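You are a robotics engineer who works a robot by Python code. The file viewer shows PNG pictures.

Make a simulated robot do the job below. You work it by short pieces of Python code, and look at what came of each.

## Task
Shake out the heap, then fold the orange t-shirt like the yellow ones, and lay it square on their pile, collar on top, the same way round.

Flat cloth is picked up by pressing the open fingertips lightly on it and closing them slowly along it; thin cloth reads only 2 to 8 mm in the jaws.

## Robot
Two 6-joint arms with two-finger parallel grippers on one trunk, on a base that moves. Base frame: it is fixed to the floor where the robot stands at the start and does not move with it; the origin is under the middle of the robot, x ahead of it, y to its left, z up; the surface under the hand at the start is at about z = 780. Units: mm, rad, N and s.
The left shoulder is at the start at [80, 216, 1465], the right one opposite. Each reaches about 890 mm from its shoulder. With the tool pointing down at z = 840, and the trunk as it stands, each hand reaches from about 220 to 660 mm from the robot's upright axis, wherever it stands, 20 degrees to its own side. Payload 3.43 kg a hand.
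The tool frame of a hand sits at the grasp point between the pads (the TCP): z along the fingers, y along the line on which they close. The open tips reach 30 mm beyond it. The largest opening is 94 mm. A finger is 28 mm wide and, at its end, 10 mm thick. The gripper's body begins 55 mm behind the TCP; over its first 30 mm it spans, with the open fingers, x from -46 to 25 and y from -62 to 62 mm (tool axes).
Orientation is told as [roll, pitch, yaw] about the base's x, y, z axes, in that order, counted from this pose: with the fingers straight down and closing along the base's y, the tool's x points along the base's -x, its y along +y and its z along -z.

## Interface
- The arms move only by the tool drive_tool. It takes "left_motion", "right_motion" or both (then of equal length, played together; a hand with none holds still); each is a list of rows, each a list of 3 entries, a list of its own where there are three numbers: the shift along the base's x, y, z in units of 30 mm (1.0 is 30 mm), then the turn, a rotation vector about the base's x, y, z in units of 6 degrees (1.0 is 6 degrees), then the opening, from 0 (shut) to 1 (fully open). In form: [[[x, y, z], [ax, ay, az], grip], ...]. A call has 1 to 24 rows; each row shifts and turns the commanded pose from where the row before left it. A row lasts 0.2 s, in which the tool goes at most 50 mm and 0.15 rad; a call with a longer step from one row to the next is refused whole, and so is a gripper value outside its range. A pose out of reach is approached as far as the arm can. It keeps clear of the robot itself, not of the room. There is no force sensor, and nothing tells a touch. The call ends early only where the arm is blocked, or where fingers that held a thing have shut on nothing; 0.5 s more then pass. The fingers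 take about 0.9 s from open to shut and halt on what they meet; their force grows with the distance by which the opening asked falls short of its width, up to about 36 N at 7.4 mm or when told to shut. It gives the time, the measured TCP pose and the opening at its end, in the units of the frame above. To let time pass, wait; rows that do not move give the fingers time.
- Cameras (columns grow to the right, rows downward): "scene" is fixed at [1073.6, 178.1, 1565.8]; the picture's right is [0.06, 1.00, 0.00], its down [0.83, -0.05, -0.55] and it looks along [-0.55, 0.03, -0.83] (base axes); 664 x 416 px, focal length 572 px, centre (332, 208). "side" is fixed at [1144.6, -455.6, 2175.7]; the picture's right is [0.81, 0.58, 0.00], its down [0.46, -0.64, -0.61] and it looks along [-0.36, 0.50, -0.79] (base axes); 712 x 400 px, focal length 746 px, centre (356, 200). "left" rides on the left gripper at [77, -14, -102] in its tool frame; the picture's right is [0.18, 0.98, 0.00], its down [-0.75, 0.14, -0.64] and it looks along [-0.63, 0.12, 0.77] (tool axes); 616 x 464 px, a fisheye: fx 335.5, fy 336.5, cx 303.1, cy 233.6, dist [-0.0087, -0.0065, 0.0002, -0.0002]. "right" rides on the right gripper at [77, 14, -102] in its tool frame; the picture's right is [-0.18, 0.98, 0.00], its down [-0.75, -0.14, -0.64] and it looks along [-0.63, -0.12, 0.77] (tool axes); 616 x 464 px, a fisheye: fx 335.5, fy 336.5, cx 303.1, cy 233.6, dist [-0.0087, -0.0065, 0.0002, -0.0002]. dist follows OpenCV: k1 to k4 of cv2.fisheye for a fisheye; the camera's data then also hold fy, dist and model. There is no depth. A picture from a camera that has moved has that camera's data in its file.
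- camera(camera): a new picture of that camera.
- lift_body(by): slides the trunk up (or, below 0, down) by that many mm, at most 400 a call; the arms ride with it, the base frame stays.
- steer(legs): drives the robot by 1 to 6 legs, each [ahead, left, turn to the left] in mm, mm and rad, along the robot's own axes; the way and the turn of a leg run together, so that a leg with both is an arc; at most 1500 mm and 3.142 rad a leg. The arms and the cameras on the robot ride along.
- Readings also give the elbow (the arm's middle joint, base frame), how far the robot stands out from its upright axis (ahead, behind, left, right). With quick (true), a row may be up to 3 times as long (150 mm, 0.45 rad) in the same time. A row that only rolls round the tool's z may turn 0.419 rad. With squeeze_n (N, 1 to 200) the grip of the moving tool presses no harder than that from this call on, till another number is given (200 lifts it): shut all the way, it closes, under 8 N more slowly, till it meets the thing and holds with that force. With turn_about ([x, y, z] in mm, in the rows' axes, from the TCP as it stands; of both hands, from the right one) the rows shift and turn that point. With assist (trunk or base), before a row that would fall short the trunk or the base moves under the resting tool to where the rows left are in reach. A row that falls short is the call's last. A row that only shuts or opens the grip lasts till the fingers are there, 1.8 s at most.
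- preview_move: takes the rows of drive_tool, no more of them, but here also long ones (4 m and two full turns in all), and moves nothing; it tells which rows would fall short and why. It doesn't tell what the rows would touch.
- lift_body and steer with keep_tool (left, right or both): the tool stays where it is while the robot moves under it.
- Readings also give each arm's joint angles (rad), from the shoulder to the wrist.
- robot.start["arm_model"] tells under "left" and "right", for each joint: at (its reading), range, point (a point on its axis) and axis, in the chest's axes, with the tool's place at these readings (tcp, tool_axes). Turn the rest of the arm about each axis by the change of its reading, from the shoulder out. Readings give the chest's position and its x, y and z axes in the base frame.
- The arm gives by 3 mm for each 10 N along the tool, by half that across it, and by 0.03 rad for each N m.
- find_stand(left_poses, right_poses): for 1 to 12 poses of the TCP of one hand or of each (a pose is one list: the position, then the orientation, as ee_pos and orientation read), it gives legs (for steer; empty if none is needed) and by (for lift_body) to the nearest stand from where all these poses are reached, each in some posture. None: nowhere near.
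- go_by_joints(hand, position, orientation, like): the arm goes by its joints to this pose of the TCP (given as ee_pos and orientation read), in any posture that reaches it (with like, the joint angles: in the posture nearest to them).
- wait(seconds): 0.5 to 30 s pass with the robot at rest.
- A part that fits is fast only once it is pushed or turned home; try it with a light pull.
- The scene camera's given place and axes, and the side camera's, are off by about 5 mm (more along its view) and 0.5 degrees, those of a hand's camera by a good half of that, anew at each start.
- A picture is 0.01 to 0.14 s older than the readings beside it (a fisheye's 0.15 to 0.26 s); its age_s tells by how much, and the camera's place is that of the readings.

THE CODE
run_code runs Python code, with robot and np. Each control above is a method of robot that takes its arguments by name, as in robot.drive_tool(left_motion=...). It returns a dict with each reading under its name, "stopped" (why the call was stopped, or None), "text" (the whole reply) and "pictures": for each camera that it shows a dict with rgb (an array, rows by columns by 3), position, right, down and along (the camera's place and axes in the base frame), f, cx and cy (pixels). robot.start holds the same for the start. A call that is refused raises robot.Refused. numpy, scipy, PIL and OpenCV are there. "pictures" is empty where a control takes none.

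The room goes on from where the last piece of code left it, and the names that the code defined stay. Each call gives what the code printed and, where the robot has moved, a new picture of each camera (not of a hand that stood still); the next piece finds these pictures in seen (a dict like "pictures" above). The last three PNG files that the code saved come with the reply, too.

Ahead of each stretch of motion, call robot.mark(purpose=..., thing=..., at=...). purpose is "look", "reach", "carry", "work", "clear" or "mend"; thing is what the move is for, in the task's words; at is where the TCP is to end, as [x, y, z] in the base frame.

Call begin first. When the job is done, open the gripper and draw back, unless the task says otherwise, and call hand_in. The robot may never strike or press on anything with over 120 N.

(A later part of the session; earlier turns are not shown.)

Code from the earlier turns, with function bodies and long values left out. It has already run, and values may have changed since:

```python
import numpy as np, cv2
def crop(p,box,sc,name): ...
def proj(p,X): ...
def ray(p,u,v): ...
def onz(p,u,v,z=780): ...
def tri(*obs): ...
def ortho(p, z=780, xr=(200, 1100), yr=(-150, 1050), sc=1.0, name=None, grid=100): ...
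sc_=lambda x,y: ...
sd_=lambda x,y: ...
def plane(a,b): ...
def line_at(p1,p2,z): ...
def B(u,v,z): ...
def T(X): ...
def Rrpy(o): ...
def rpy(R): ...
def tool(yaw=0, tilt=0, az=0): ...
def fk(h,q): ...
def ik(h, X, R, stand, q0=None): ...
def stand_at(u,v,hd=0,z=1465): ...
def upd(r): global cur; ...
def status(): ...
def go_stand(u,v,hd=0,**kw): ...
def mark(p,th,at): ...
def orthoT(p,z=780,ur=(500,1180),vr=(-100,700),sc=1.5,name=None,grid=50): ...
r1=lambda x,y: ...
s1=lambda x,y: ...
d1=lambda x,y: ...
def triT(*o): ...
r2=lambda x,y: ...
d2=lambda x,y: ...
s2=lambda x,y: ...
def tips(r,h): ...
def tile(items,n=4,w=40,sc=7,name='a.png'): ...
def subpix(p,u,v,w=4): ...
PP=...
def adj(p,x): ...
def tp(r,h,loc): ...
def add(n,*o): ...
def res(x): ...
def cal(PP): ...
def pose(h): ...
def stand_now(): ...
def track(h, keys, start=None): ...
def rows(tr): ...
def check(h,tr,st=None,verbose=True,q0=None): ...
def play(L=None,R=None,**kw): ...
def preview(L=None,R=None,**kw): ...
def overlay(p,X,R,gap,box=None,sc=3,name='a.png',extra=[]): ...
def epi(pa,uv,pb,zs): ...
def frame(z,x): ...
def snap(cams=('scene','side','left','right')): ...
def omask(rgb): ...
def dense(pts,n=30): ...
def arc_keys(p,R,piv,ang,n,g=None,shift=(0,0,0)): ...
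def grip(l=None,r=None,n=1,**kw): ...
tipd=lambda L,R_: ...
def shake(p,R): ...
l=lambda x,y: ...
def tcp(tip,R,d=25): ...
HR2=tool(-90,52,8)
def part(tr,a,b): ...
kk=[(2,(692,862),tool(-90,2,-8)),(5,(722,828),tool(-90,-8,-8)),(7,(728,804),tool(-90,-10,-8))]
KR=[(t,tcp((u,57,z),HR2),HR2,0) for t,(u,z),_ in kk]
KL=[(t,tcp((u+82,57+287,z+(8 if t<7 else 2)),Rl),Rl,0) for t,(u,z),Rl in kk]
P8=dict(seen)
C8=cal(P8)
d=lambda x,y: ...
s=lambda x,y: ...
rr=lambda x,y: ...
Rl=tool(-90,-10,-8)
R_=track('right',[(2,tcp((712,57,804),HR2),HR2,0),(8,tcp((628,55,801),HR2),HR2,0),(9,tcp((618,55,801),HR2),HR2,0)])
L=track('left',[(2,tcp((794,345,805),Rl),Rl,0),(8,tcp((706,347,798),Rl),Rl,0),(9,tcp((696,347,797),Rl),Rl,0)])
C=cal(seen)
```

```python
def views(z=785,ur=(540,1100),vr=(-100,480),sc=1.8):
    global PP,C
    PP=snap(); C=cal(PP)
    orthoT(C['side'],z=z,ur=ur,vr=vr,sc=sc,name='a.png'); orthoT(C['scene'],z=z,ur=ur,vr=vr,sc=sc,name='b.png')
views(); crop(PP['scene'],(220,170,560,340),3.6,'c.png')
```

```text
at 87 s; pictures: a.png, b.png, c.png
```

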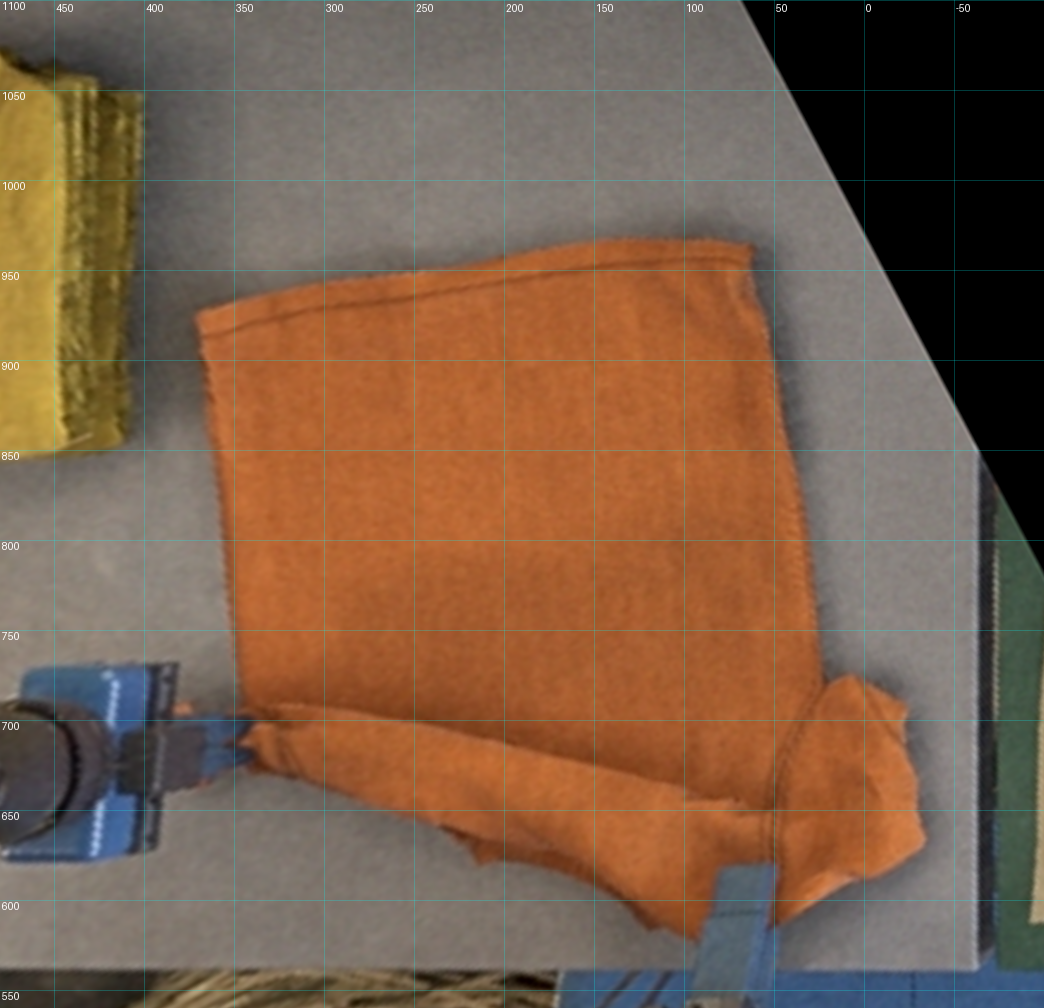

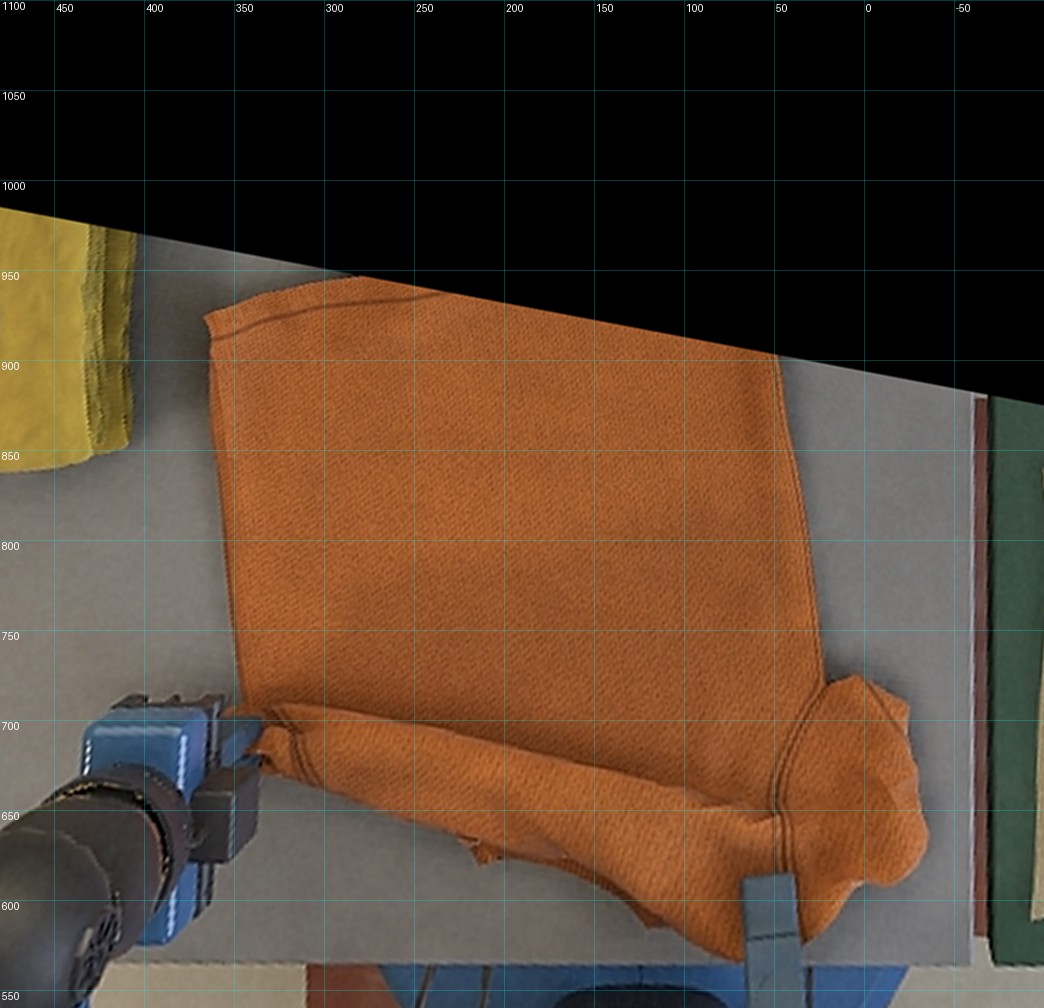

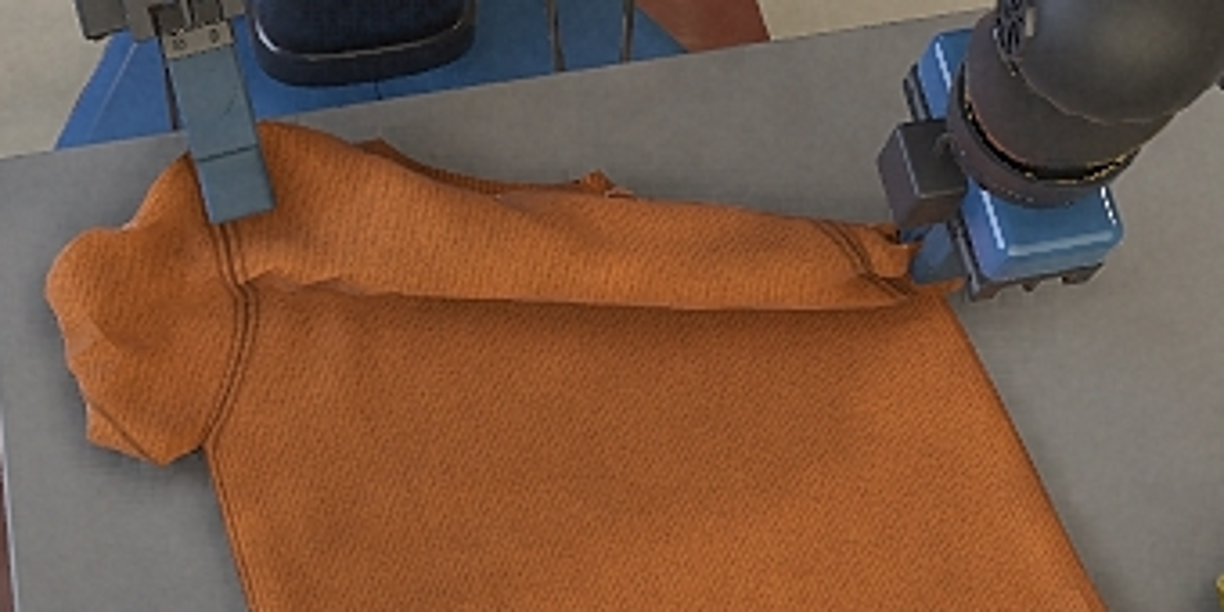

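```python
Rl=tool(-90,-10,-8); Rl2=tool(-80,-12,0)
L=track('left',[(2,tcp((712,343,818),Rl),Rl,0),(5,tcp((762,320,820),Rl2),Rl2,0),(7,tcp((782,306,812),Rl2),Rl2,0)])
check('left',L)
mark('mend','orange t-shirt (uncover the left shoulder)',L[0][-1])
play(L); status(); views(); crop(PP['scene'],(220,170,560,340),3.6,'c.png')
```

```text
left rows 7 max step 21.0 0.059 ik err 0.0 at 3 max dq 0.11 q end [-0.2   0.5   0.    0.77  0.04 -1.48 -1.21] min elbow z 1112.0
left off [-0.1 -0.7 -0.3] 0.5
left T [787.1 305.3 836.2] z-axis [-0.21  0.   -0.98] y-axis [ 0.96  0.17 -0.21] gap 4.1 q [-0.2   0.5   0.    0.77  0.04 -1.48 -1.21] elb [ 543.  363. 1165.]
right T [598.8  52.  816.8] z-axis [ 0.78  0.11 -0.61] y-axis [ 0.62 -0.05  0.78] gap 6.6 q [-0.53 -0.51  0.    1.57 -1.04 -0.36  2.96] elb [ 215. -101. 1131.]
base T [259. 187.   0.] -0.0 chest 1464.7 t 88.7
at 89 s; pictures: scene, left, side, a.png, b.png, c.png
```

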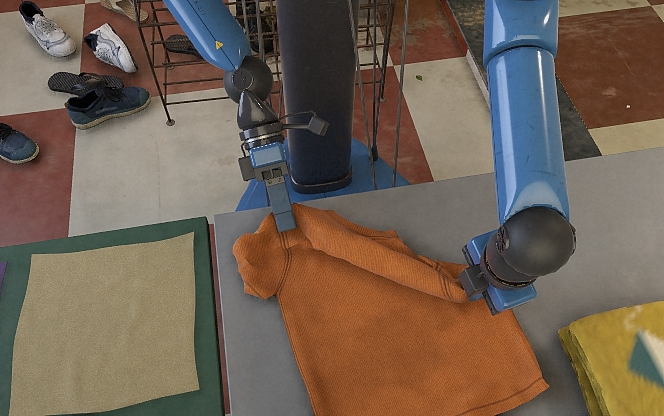

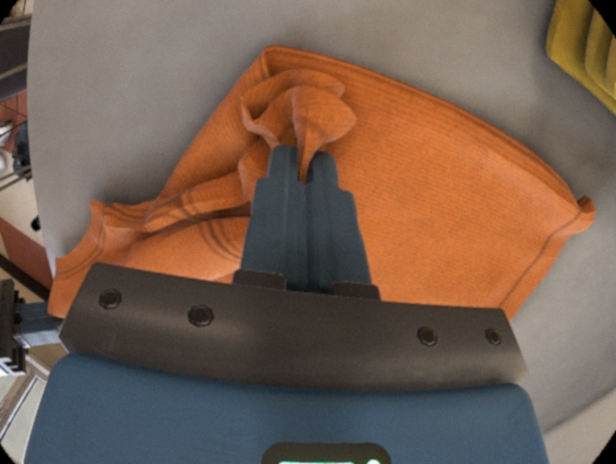

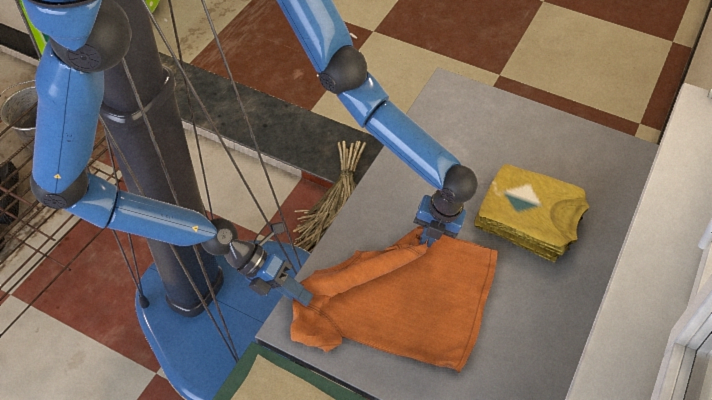

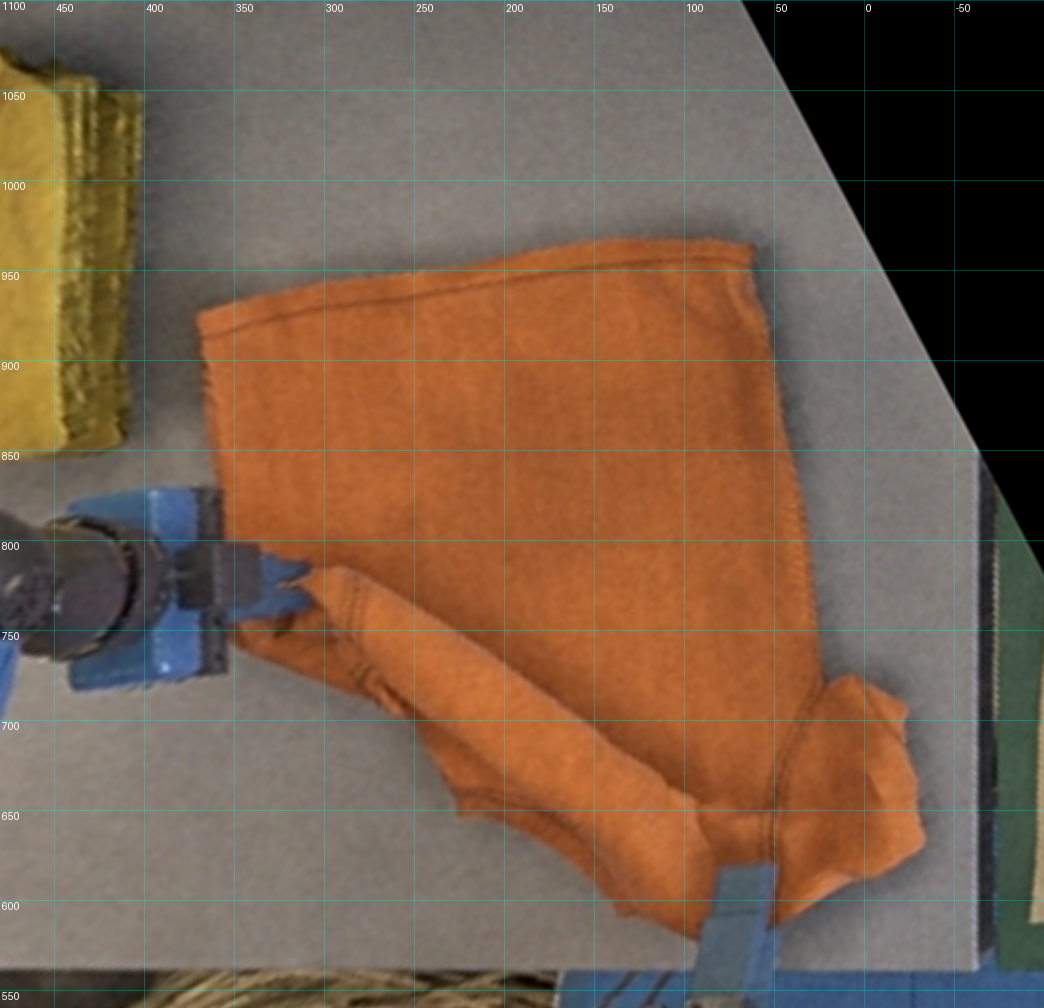

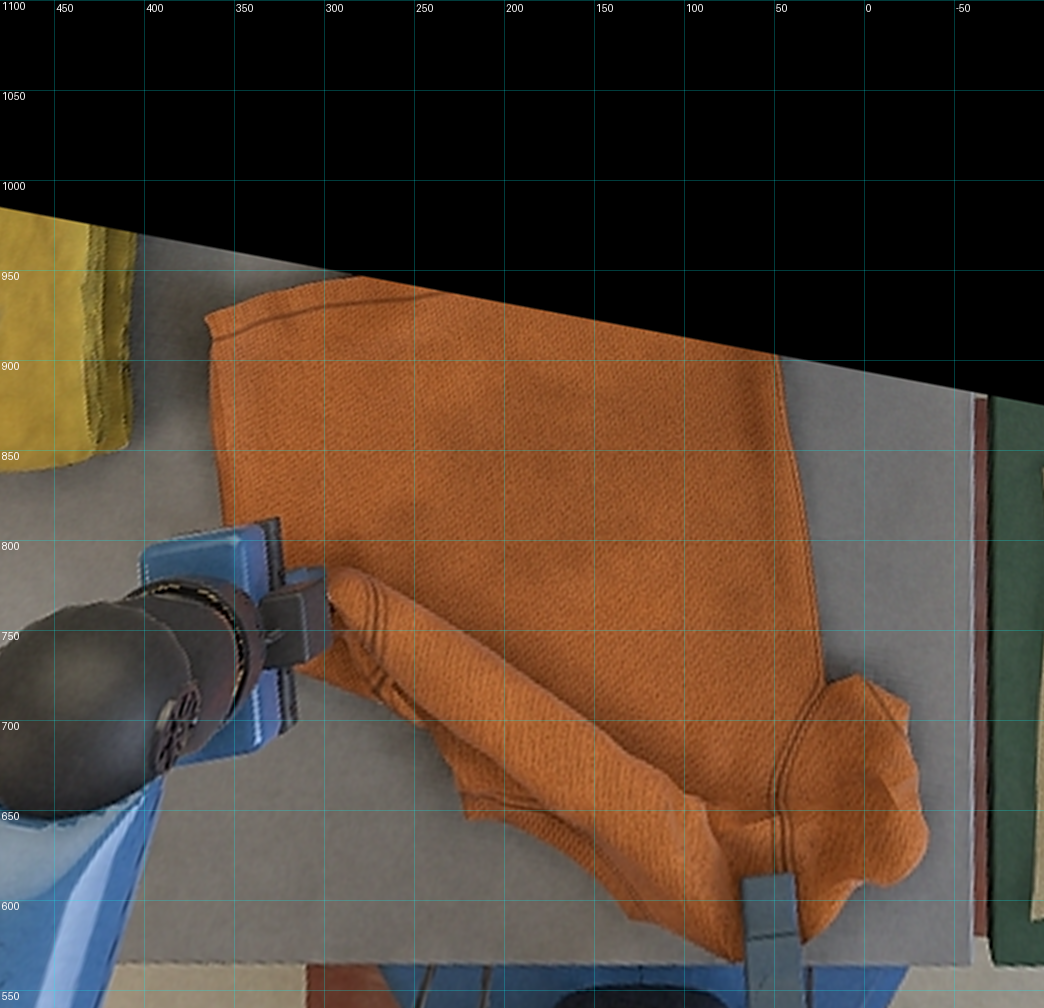

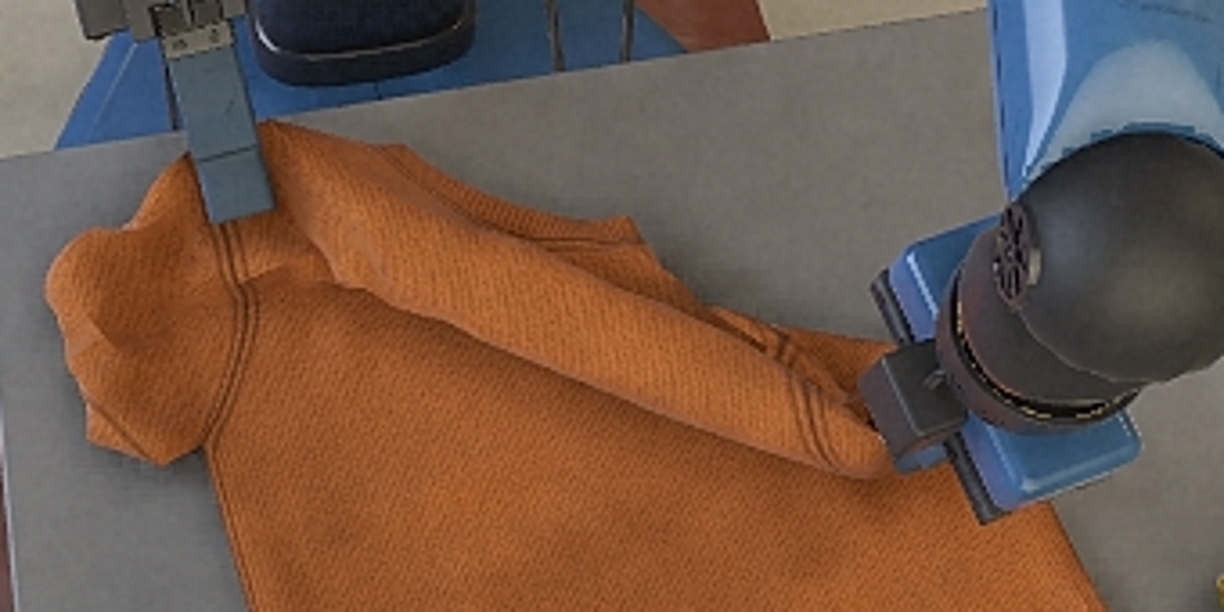

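```python
grip(l=0.35)
L=track('left',[(3,(785,308,890),tool(-85,-6,0),0.45),(7,(700,275,915),tool(-110,0,0),0.55)])
mark('reach','orange t-shirt (left shoulder)',(695,255,812))
play(L); status(); views(ur=(540,860),vr=(-60,420),sc=2.4); crop(PP['left'],(60,20,480,300),2.8,'c.png')
```

```text
gaps 33.1 6.6 t 89.8
left off [-0.6  0.2  0.5] 0.3
left T [699.4 275.2 915.5] z-axis [ 0.  0. -1.] y-axis [ 0.94 -0.34  0.  ] gap 52.1 q [-0.34  0.07  0.    1.66 -0.   -1.73 -1.58] elb [ 399.  382. 1106.]
right T [598.2  51.9 817. ] z-axis [ 0.78  0.11 -0.61] y-axis [ 0.62 -0.05  0.78] gap 6.6 q [-0.53 -0.51  0.    1.57 -1.04 -0.36  2.96] elb [ 215. -101. 1131.]
base T [259. 187.   0.] -0.0 chest 1464.7 t 91.6
at 92 s; pictures: scene, left, side, a.png, b.png, c.png
```

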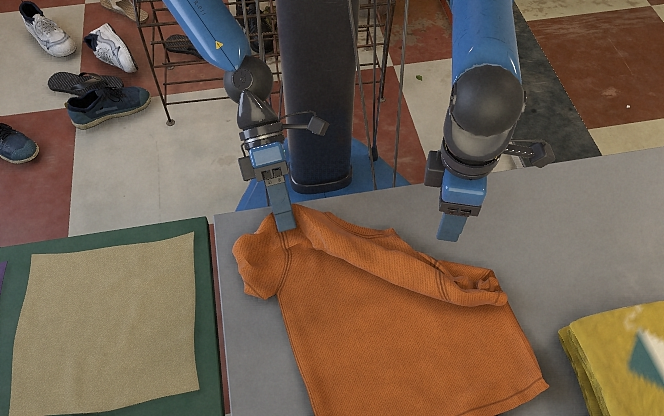

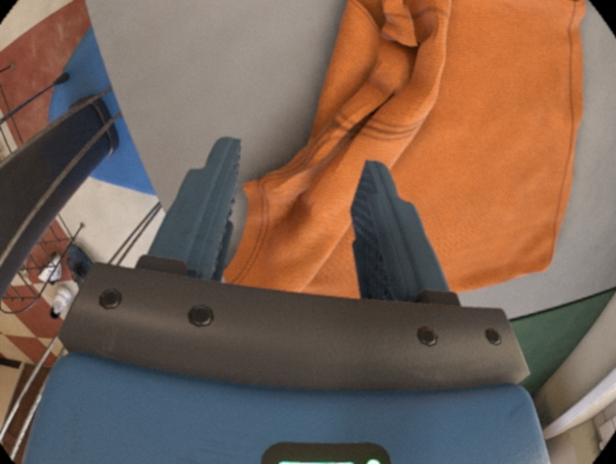

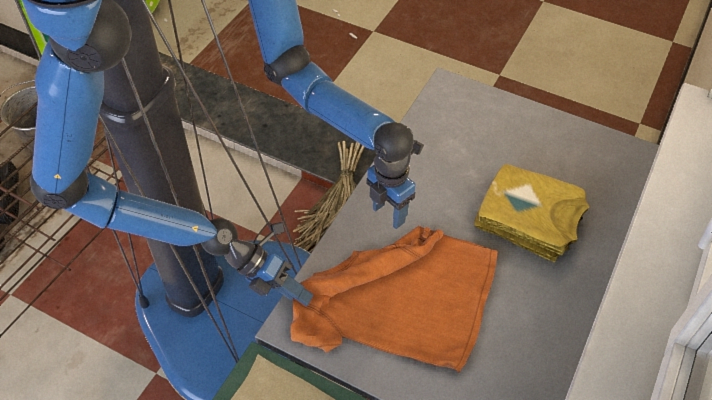

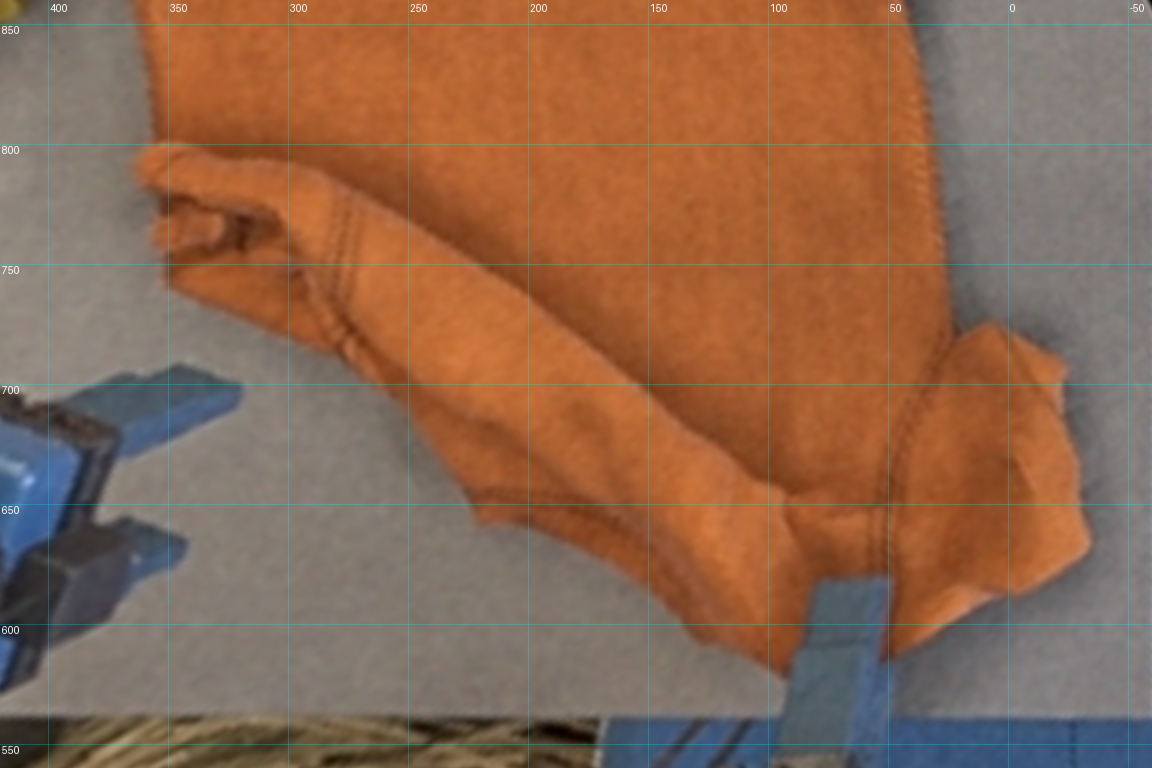

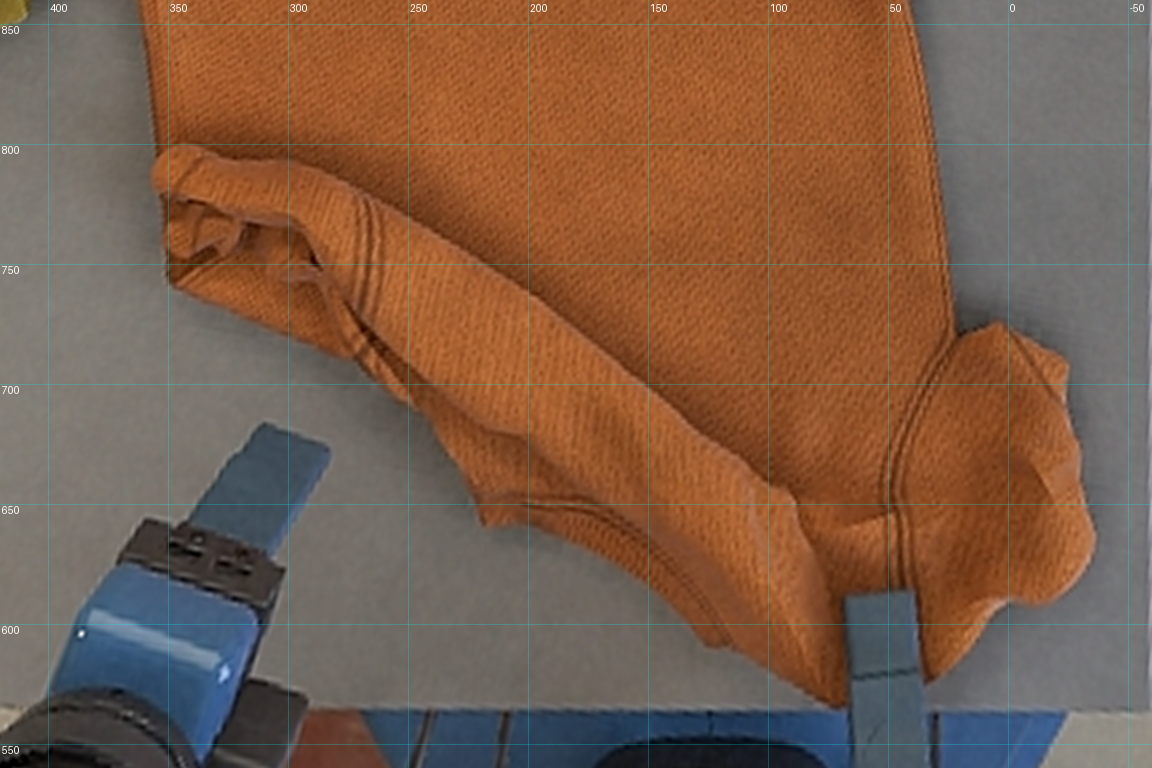

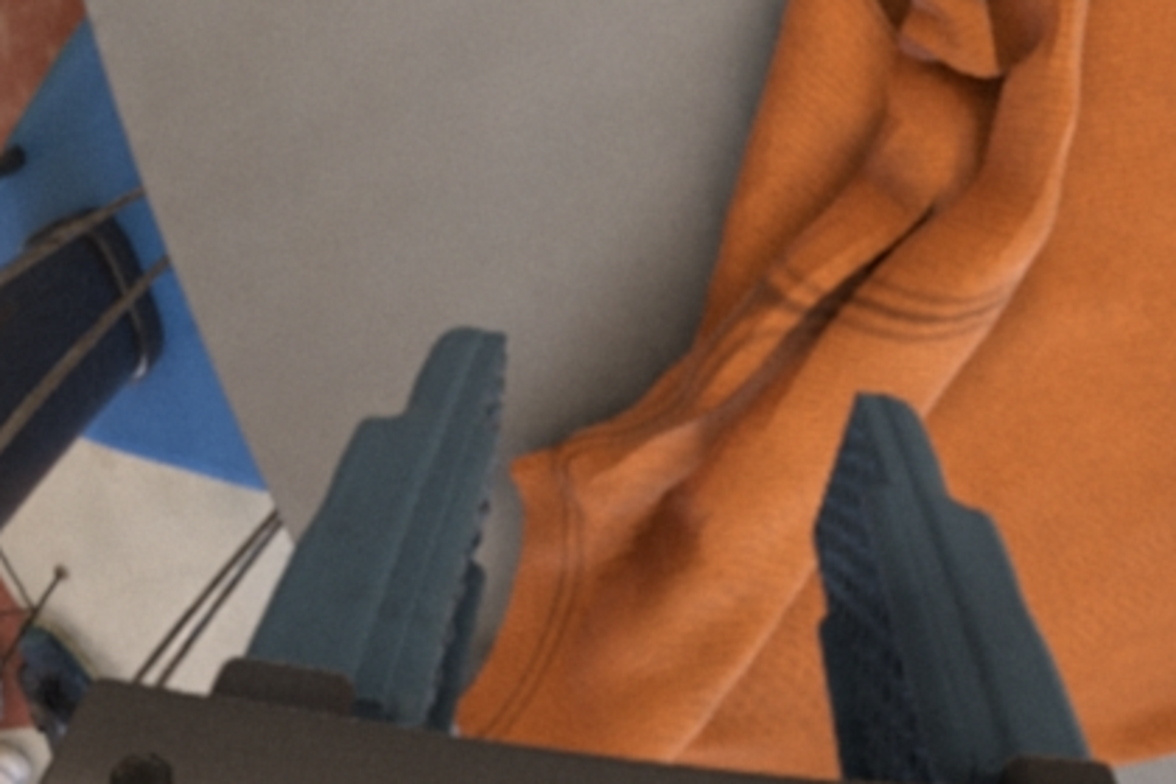

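```python
HR3=tool(-90,62,-15)
R_=track('right',[(5,(655,80,925),tool(-90,52,4),0),(11,(750,110,1130),tool(-90,55,-5),0),(18,(828,118,1335),HR3,0)])
LP=frame((0.4,-0.9,0.1),(0.3,0,-0.9))
L=track('left',[(7,(720,385,985),frame((0.3,-0.45,-0.85),(0.4,0.8,-0.4)),0.6),(18,(770,345,1085),LP,0.6)])
QL,PL=check('left',L); QR,PR=check('right',R_); print(QL[::3].round(2)); print(QR[::3].round(2)); print(PL[-1].round(),PR[-1].round()); preview(L,R_)
```

```text
left rows 18 max step 25.4 0.111 ik err 0.0 at 18 max dq 0.11 q end [ 0.35  0.05  0.    1.51  1.67 -1.51 -1.88] min elbow z 1101.0
right rows 18 max step 41.0 0.03 ik err 0.0 at 11 max dq 0.12 q end [-0.55  0.48  0.    2.22 -0.71 -1.74  1.63] min elbow z 1101.0
[[-0.34  0.07  0.    1.66 -0.   -1.73 -1.58]
 [-0.06 -0.03  0.    1.86  0.19 -1.67 -1.82]
 [ 0.18 -0.06  0.    1.92  0.44 -1.65 -2.  ]
 [ 0.32 -0.03  0.    1.88  0.75 -1.67 -2.01]
 [ 0.41  0.02  0.    1.76  1.07 -1.68 -1.96]
 [ 0.42  0.04  0.    1.63  1.37 -1.63 -1.9 ]
 [ 0.35  0.05  0.    1.51  1.67 -1.51 -1.88]]
[[-0.53 -0.51  0.    1.57 -1.04 -0.36  2.97]
 [-0.56 -0.5   0.    1.77 -0.74 -0.55  2.63]
 [-0.57 -0.43  0.    1.99 -0.58 -0.8   2.38]
 [-0.57 -0.25  0.    2.18 -0.53 -1.14  2.16]
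 [-0.56 -0.01  0.    2.27 -0.55 -1.43  1.96]
 [-0.55  0.24  0.    2.28 -0.62 -1.62  1.79]
 [-0.55  0.48  0.    2.22 -0.71 -1.74  1.63]]
[[ 339.  403. 1567.]
 [ 339.  403. 1465.]
 [ 344.  405. 1356.]
 [ 390.  422. 1105.]
 [ 485.  457. 1067.]
 [ 687.  531. 1064.]
 [ 716.  468. 1071.]] [[ 339.  -28. 1567.]
 [ 339.  -28. 1465.]
 [ 382.   -2. 1368.]
 [ 509.   76. 1160.]
 [ 575.  117. 1236.]
 [ 653.  165. 1431.]
 [ 713.  149. 1398.]]
every row is in reach
at 95 s; pictures: scene, side
```

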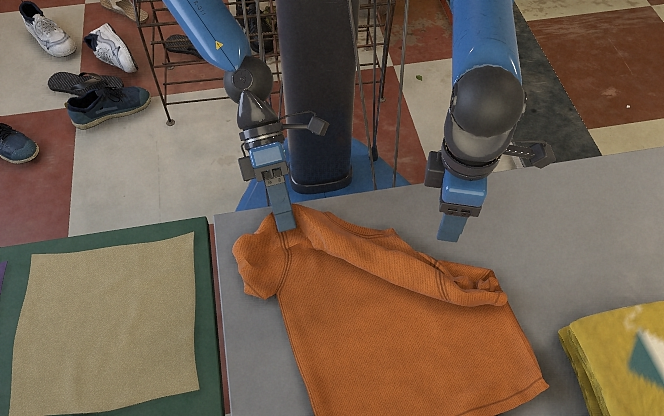

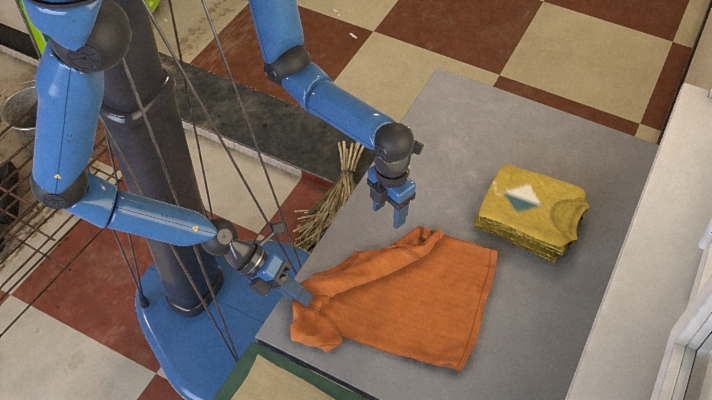

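```python
mark('mend','orange t-shirt (hang it up to take the left shoulder)',R_[0][-1])
play(L,R_); upd(robot.wait(seconds=3)); status()
PP=snap(); C=cal(PP)
```

```text
left off [ 0.9  0.9 -1. ] 0.4
right off [ 0.3  0.5 -1.2] 0.5
left T [ 770.9  345.9 1084. ] z-axis [ 0.4  -0.91  0.1 ] y-axis [0.86 0.41 0.28] gap 55.1 q [ 0.35  0.05  0.    1.51  1.68 -1.51 -1.88] elb [ 391.  423. 1105.]
right T [ 828.3  118.5 1333.8] z-axis [ 0.85 -0.23 -0.47] y-axis [0.5  0.13 0.86] gap 6.7 q [-0.55  0.47  0.    2.23 -0.71 -1.73  1.64] elb [ 508.   76. 1159.]
base T [259. 187.   0.] -0.0 chest 1464.7 t 102.9
at 103 s; pictures: scene, right, left, side
```

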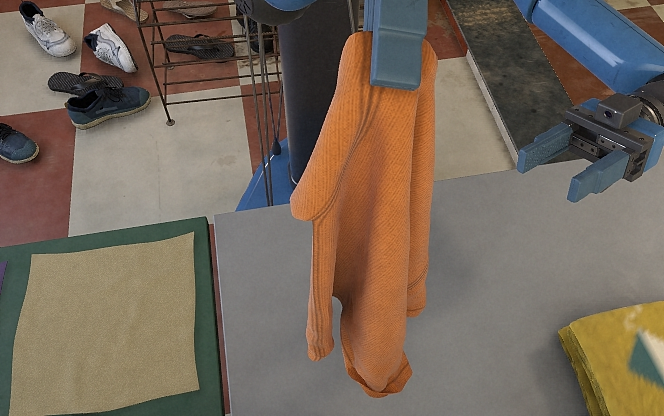

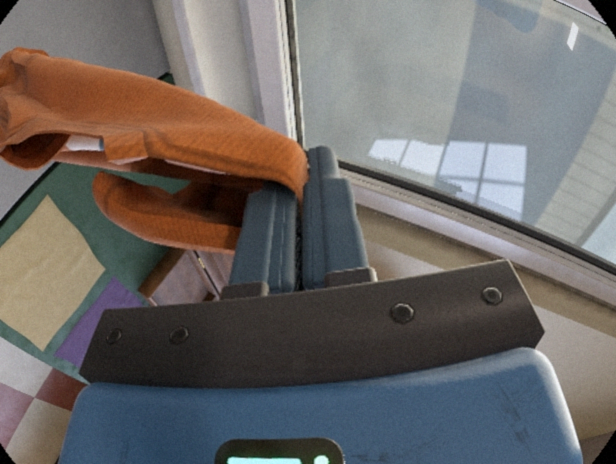

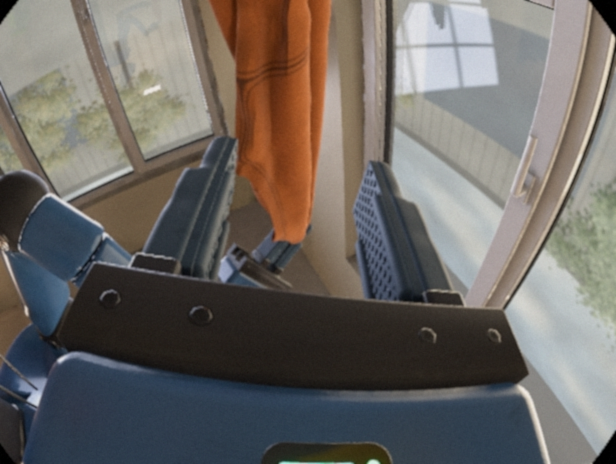

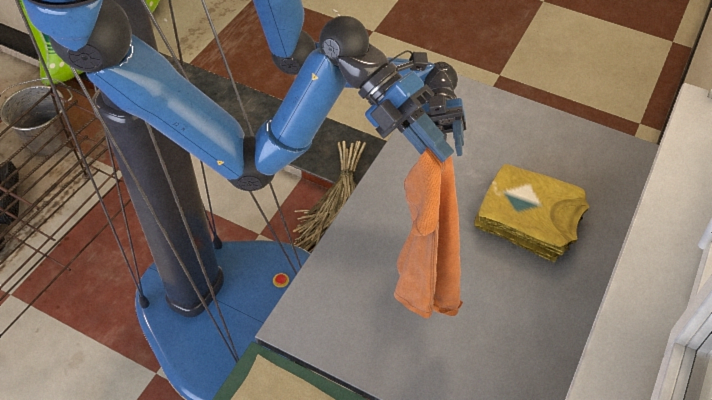

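```python
crop(PP['left'],(180,0,380,260),4,'a.png')
crop(PP['right'],(0,30,320,270),3.6,'b.png')
crop(PP['scene'],(330,150,470,410),4,'c.png')
```

```text
at 103 s; pictures: a.png, b.png, c.png
```

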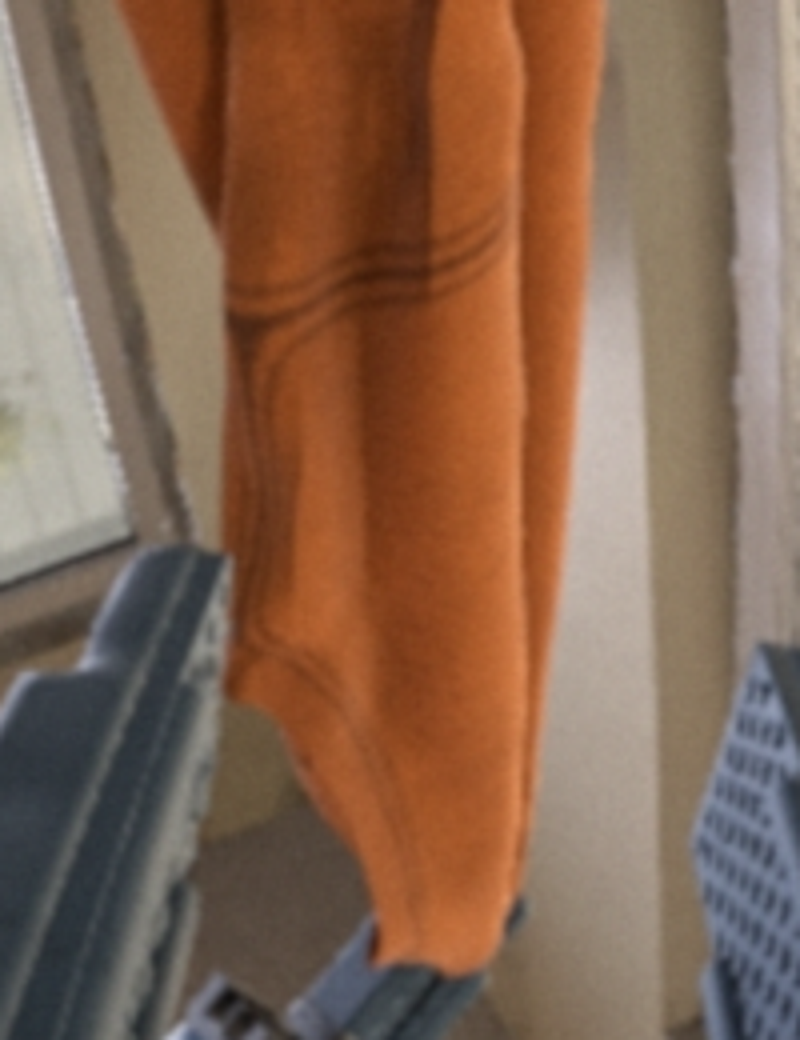

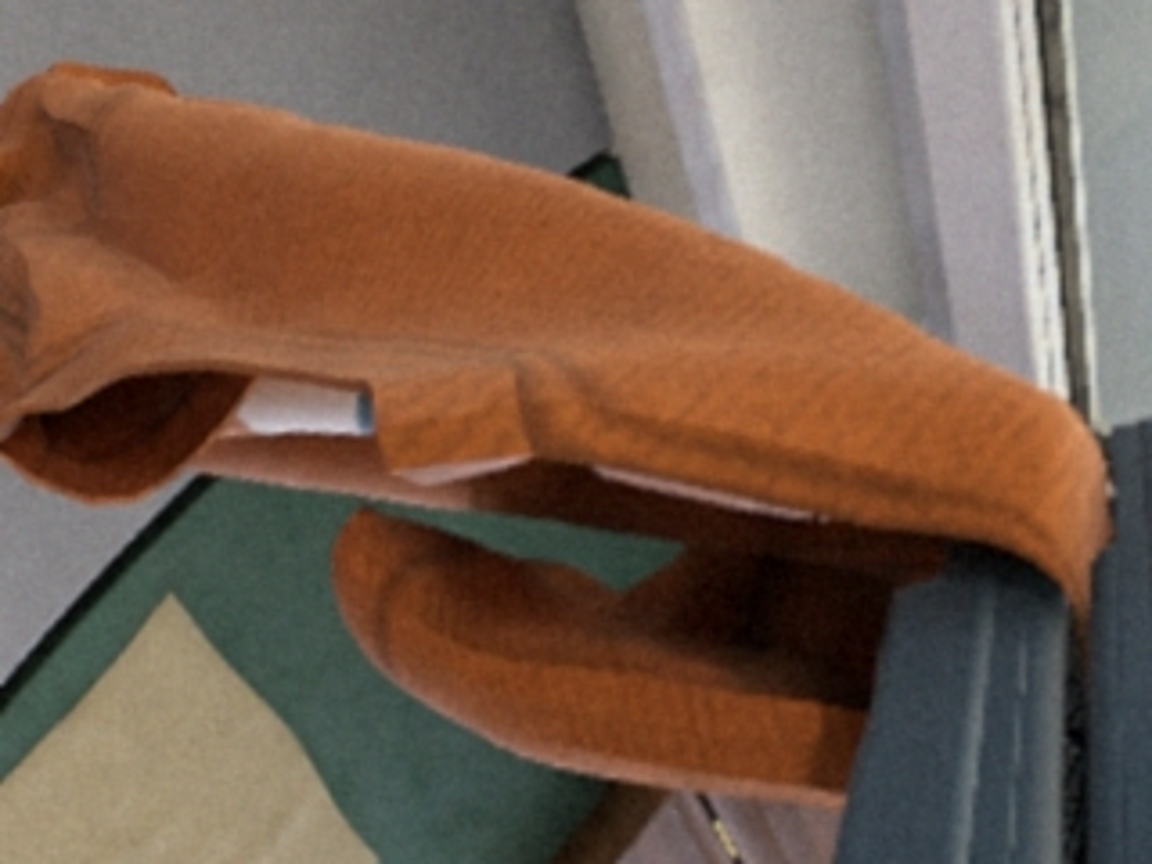

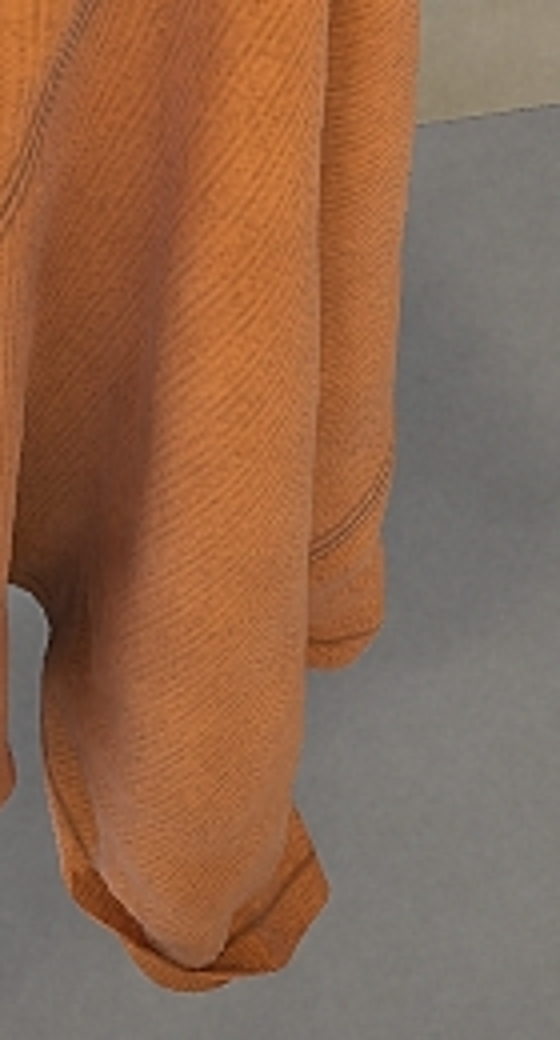

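```python
l=lambda x,y:(C['left'],180+x/4,y/4); rr=lambda x,y:(C['right'],x/3.6,30+y/3.6)
sc=dense([(392,462),(375,492),(345,528),(310,558)])/4+[330,150]
for q in [(370,275),(430,275),(470,258),(500,232)]:
    best=min((tri(l(*q),(C['scene'],*a))[1][0],i) for i,a in enumerate(sc))
    X,e=tri(l(*q),(C['scene'],*sc[best[1]])); print(q,T(X).round(),e,best[1])
print('collar tip',triT(l(228,695),rr(0,440)))
print('collar tip R',triT(l(378,960),rr(392,470)))
for q in [(245,330),(255,480),(245,640),(228,695)]:
    print(q,[T(C['left']['position']+ray(*l(*q))*t).round() for t in (260,280,300,320,340)])
crop(PP['side'],(380,140,480,330),5,'a.png')
```

```text
(370, 275) [ 840.  171. 1079.] [15.3 15.3] 0
(430, 275) [ 849.  169. 1085.] [9.9 9.9] 0
(470, 258) [ 854.  170. 1085.] [5.3 5.3] 0
(500, 232) [ 856.  171. 1081.] [1.1 1.1] 0
collar tip (array([ 778. ,  153.9, 1184.6]), array([0.4, 0.4]))
collar tip R (array([ 796.8,  159.5, 1286.4]), array([1.7, 1.7]))
(245, 330) [array([ 793.,  191., 1082.]), array([ 797.,  172., 1088.]), array([ 801.,  154., 1095.]), array([ 805.,  135., 1101.]), array([ 809.,  117., 1107.])]
(255, 480) [array([ 787.,  200., 1109.]), array([ 791.,  183., 1117.]), array([ 794.,  165., 1126.]), array([ 798.,  147., 1134.]), array([ 801.,  129., 1142.])]
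(245, 640) [array([ 776.,  213., 1135.]), array([ 779.,  196., 1145.]), array([ 781.,  179., 1156.]), array([ 784.,  162., 1166.]), array([ 787.,  145., 1176.])]
(228, 695) [array([ 770.,  217., 1143.]), array([ 772.,  200., 1154.]), array([ 774.,  184., 1165.]), array([ 776.,  167., 1176.]), array([ 778.,  151., 1187.])]
at 103 s; pictures: a.png
```

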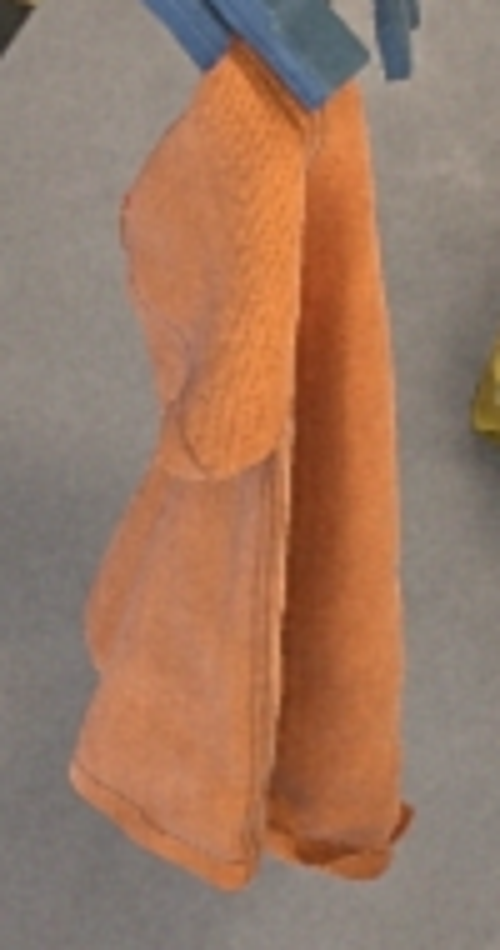

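```python
zL=np.array([0.80,-0.53,-0.26]); zL/=np.linalg.norm(zL); LG=frame(zL,(0,0,-1))
G3=np.array([796,170,1112.])
L=track('left',[(4,(735,280,1110),frame((0.62,-0.77,-0.12),(0.1,0,-1)),0.5),(9,G3-75*zL,LG,0.45)])
QL,PL=check('left',L); print(QL.round(2)); print(PL[-1].round()); preview(L)
print(ik('left',B(*G3),LG,stand_now(),QL[-1])[:2])
```

```text
left rows 9 max step 22.8 0.101 ik err 0.0 at 3 max dq 0.27 q end [-0.35 -0.28  0.    2.22  0.37 -0.67 -0.36] min elbow z 1101.0
[[ 0.35  0.05  0.    1.51  1.68 -1.51 -1.88]
 [ 0.32 -0.05  0.    1.67  1.62 -1.4  -1.76]
 [ 0.27 -0.13  0.    1.81  1.54 -1.29 -1.63]
 [ 0.21 -0.19  0.    1.93  1.44 -1.18 -1.5 ]
 [ 0.13 -0.24  0.    2.02  1.31 -1.07 -1.34]
 [ 0.04 -0.26  0.    2.08  1.2  -0.95 -1.22]
 [-0.05 -0.28  0.    2.12  1.06 -0.84 -1.06]
 [-0.15 -0.29  0.    2.16  0.87 -0.75 -0.87]
 [-0.25 -0.29  0.    2.19  0.63 -0.69 -0.62]
 [-0.35 -0.28  0.    2.22  0.37 -0.67 -0.36]]
[[ 340.  403. 1567.]
 [ 340.  403. 1465.]
 [ 312.  414. 1360.]
 [ 280.  426. 1106.]
 [ 381.  389. 1108.]
 [ 571.  319. 1185.]
 [ 627.  282. 1167.]]
every row is in reach
(array([-0.40320701, -0.09303368,  0.        ,  1.98408955,  0.30891145,
       -0.61194011, -0.3033938 ]), np.float64(2.06897493353167e-13))
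at 103 s; pictures: scene, side
```

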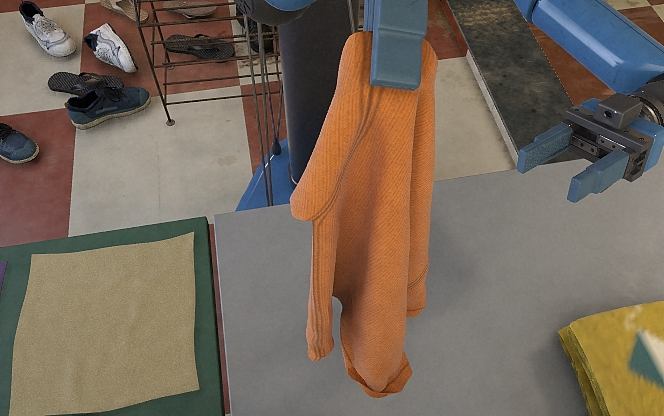

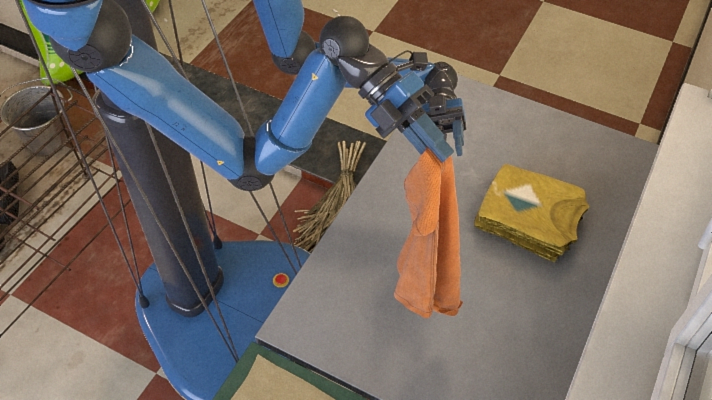

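```python
Cprev=C
mark('reach','orange t-shirt (left shoulder)',G3)
play(L); status(); PP=snap(); C=cal(PP)
overlay(C['left'],G3,LG,42,(170,0,450,280),3.6,'a.png')
```

```text
left off [-0.1 -1.6  0.4] 0.1
left T [ 735.6  208.4 1132. ] z-axis [ 0.8  -0.53 -0.26] y-axis [0.55 0.83 0.  ] gap 42.1 q [-0.36 -0.28  0.    2.22  0.36 -0.67 -0.35] elb [ 280.  426. 1106.]
right T [ 828.4  118.3 1333.8] z-axis [ 0.85 -0.23 -0.47] y-axis [0.5  0.13 0.86] gap 6.7 q [-0.55  0.47  0.    2.23 -0.71 -1.73  1.64] elb [ 508.   76. 1159.]
base T [259. 187.   0.] -0.0 chest 1464.7 t 105.3
at 105 s; pictures: scene, left, side, a.png
```

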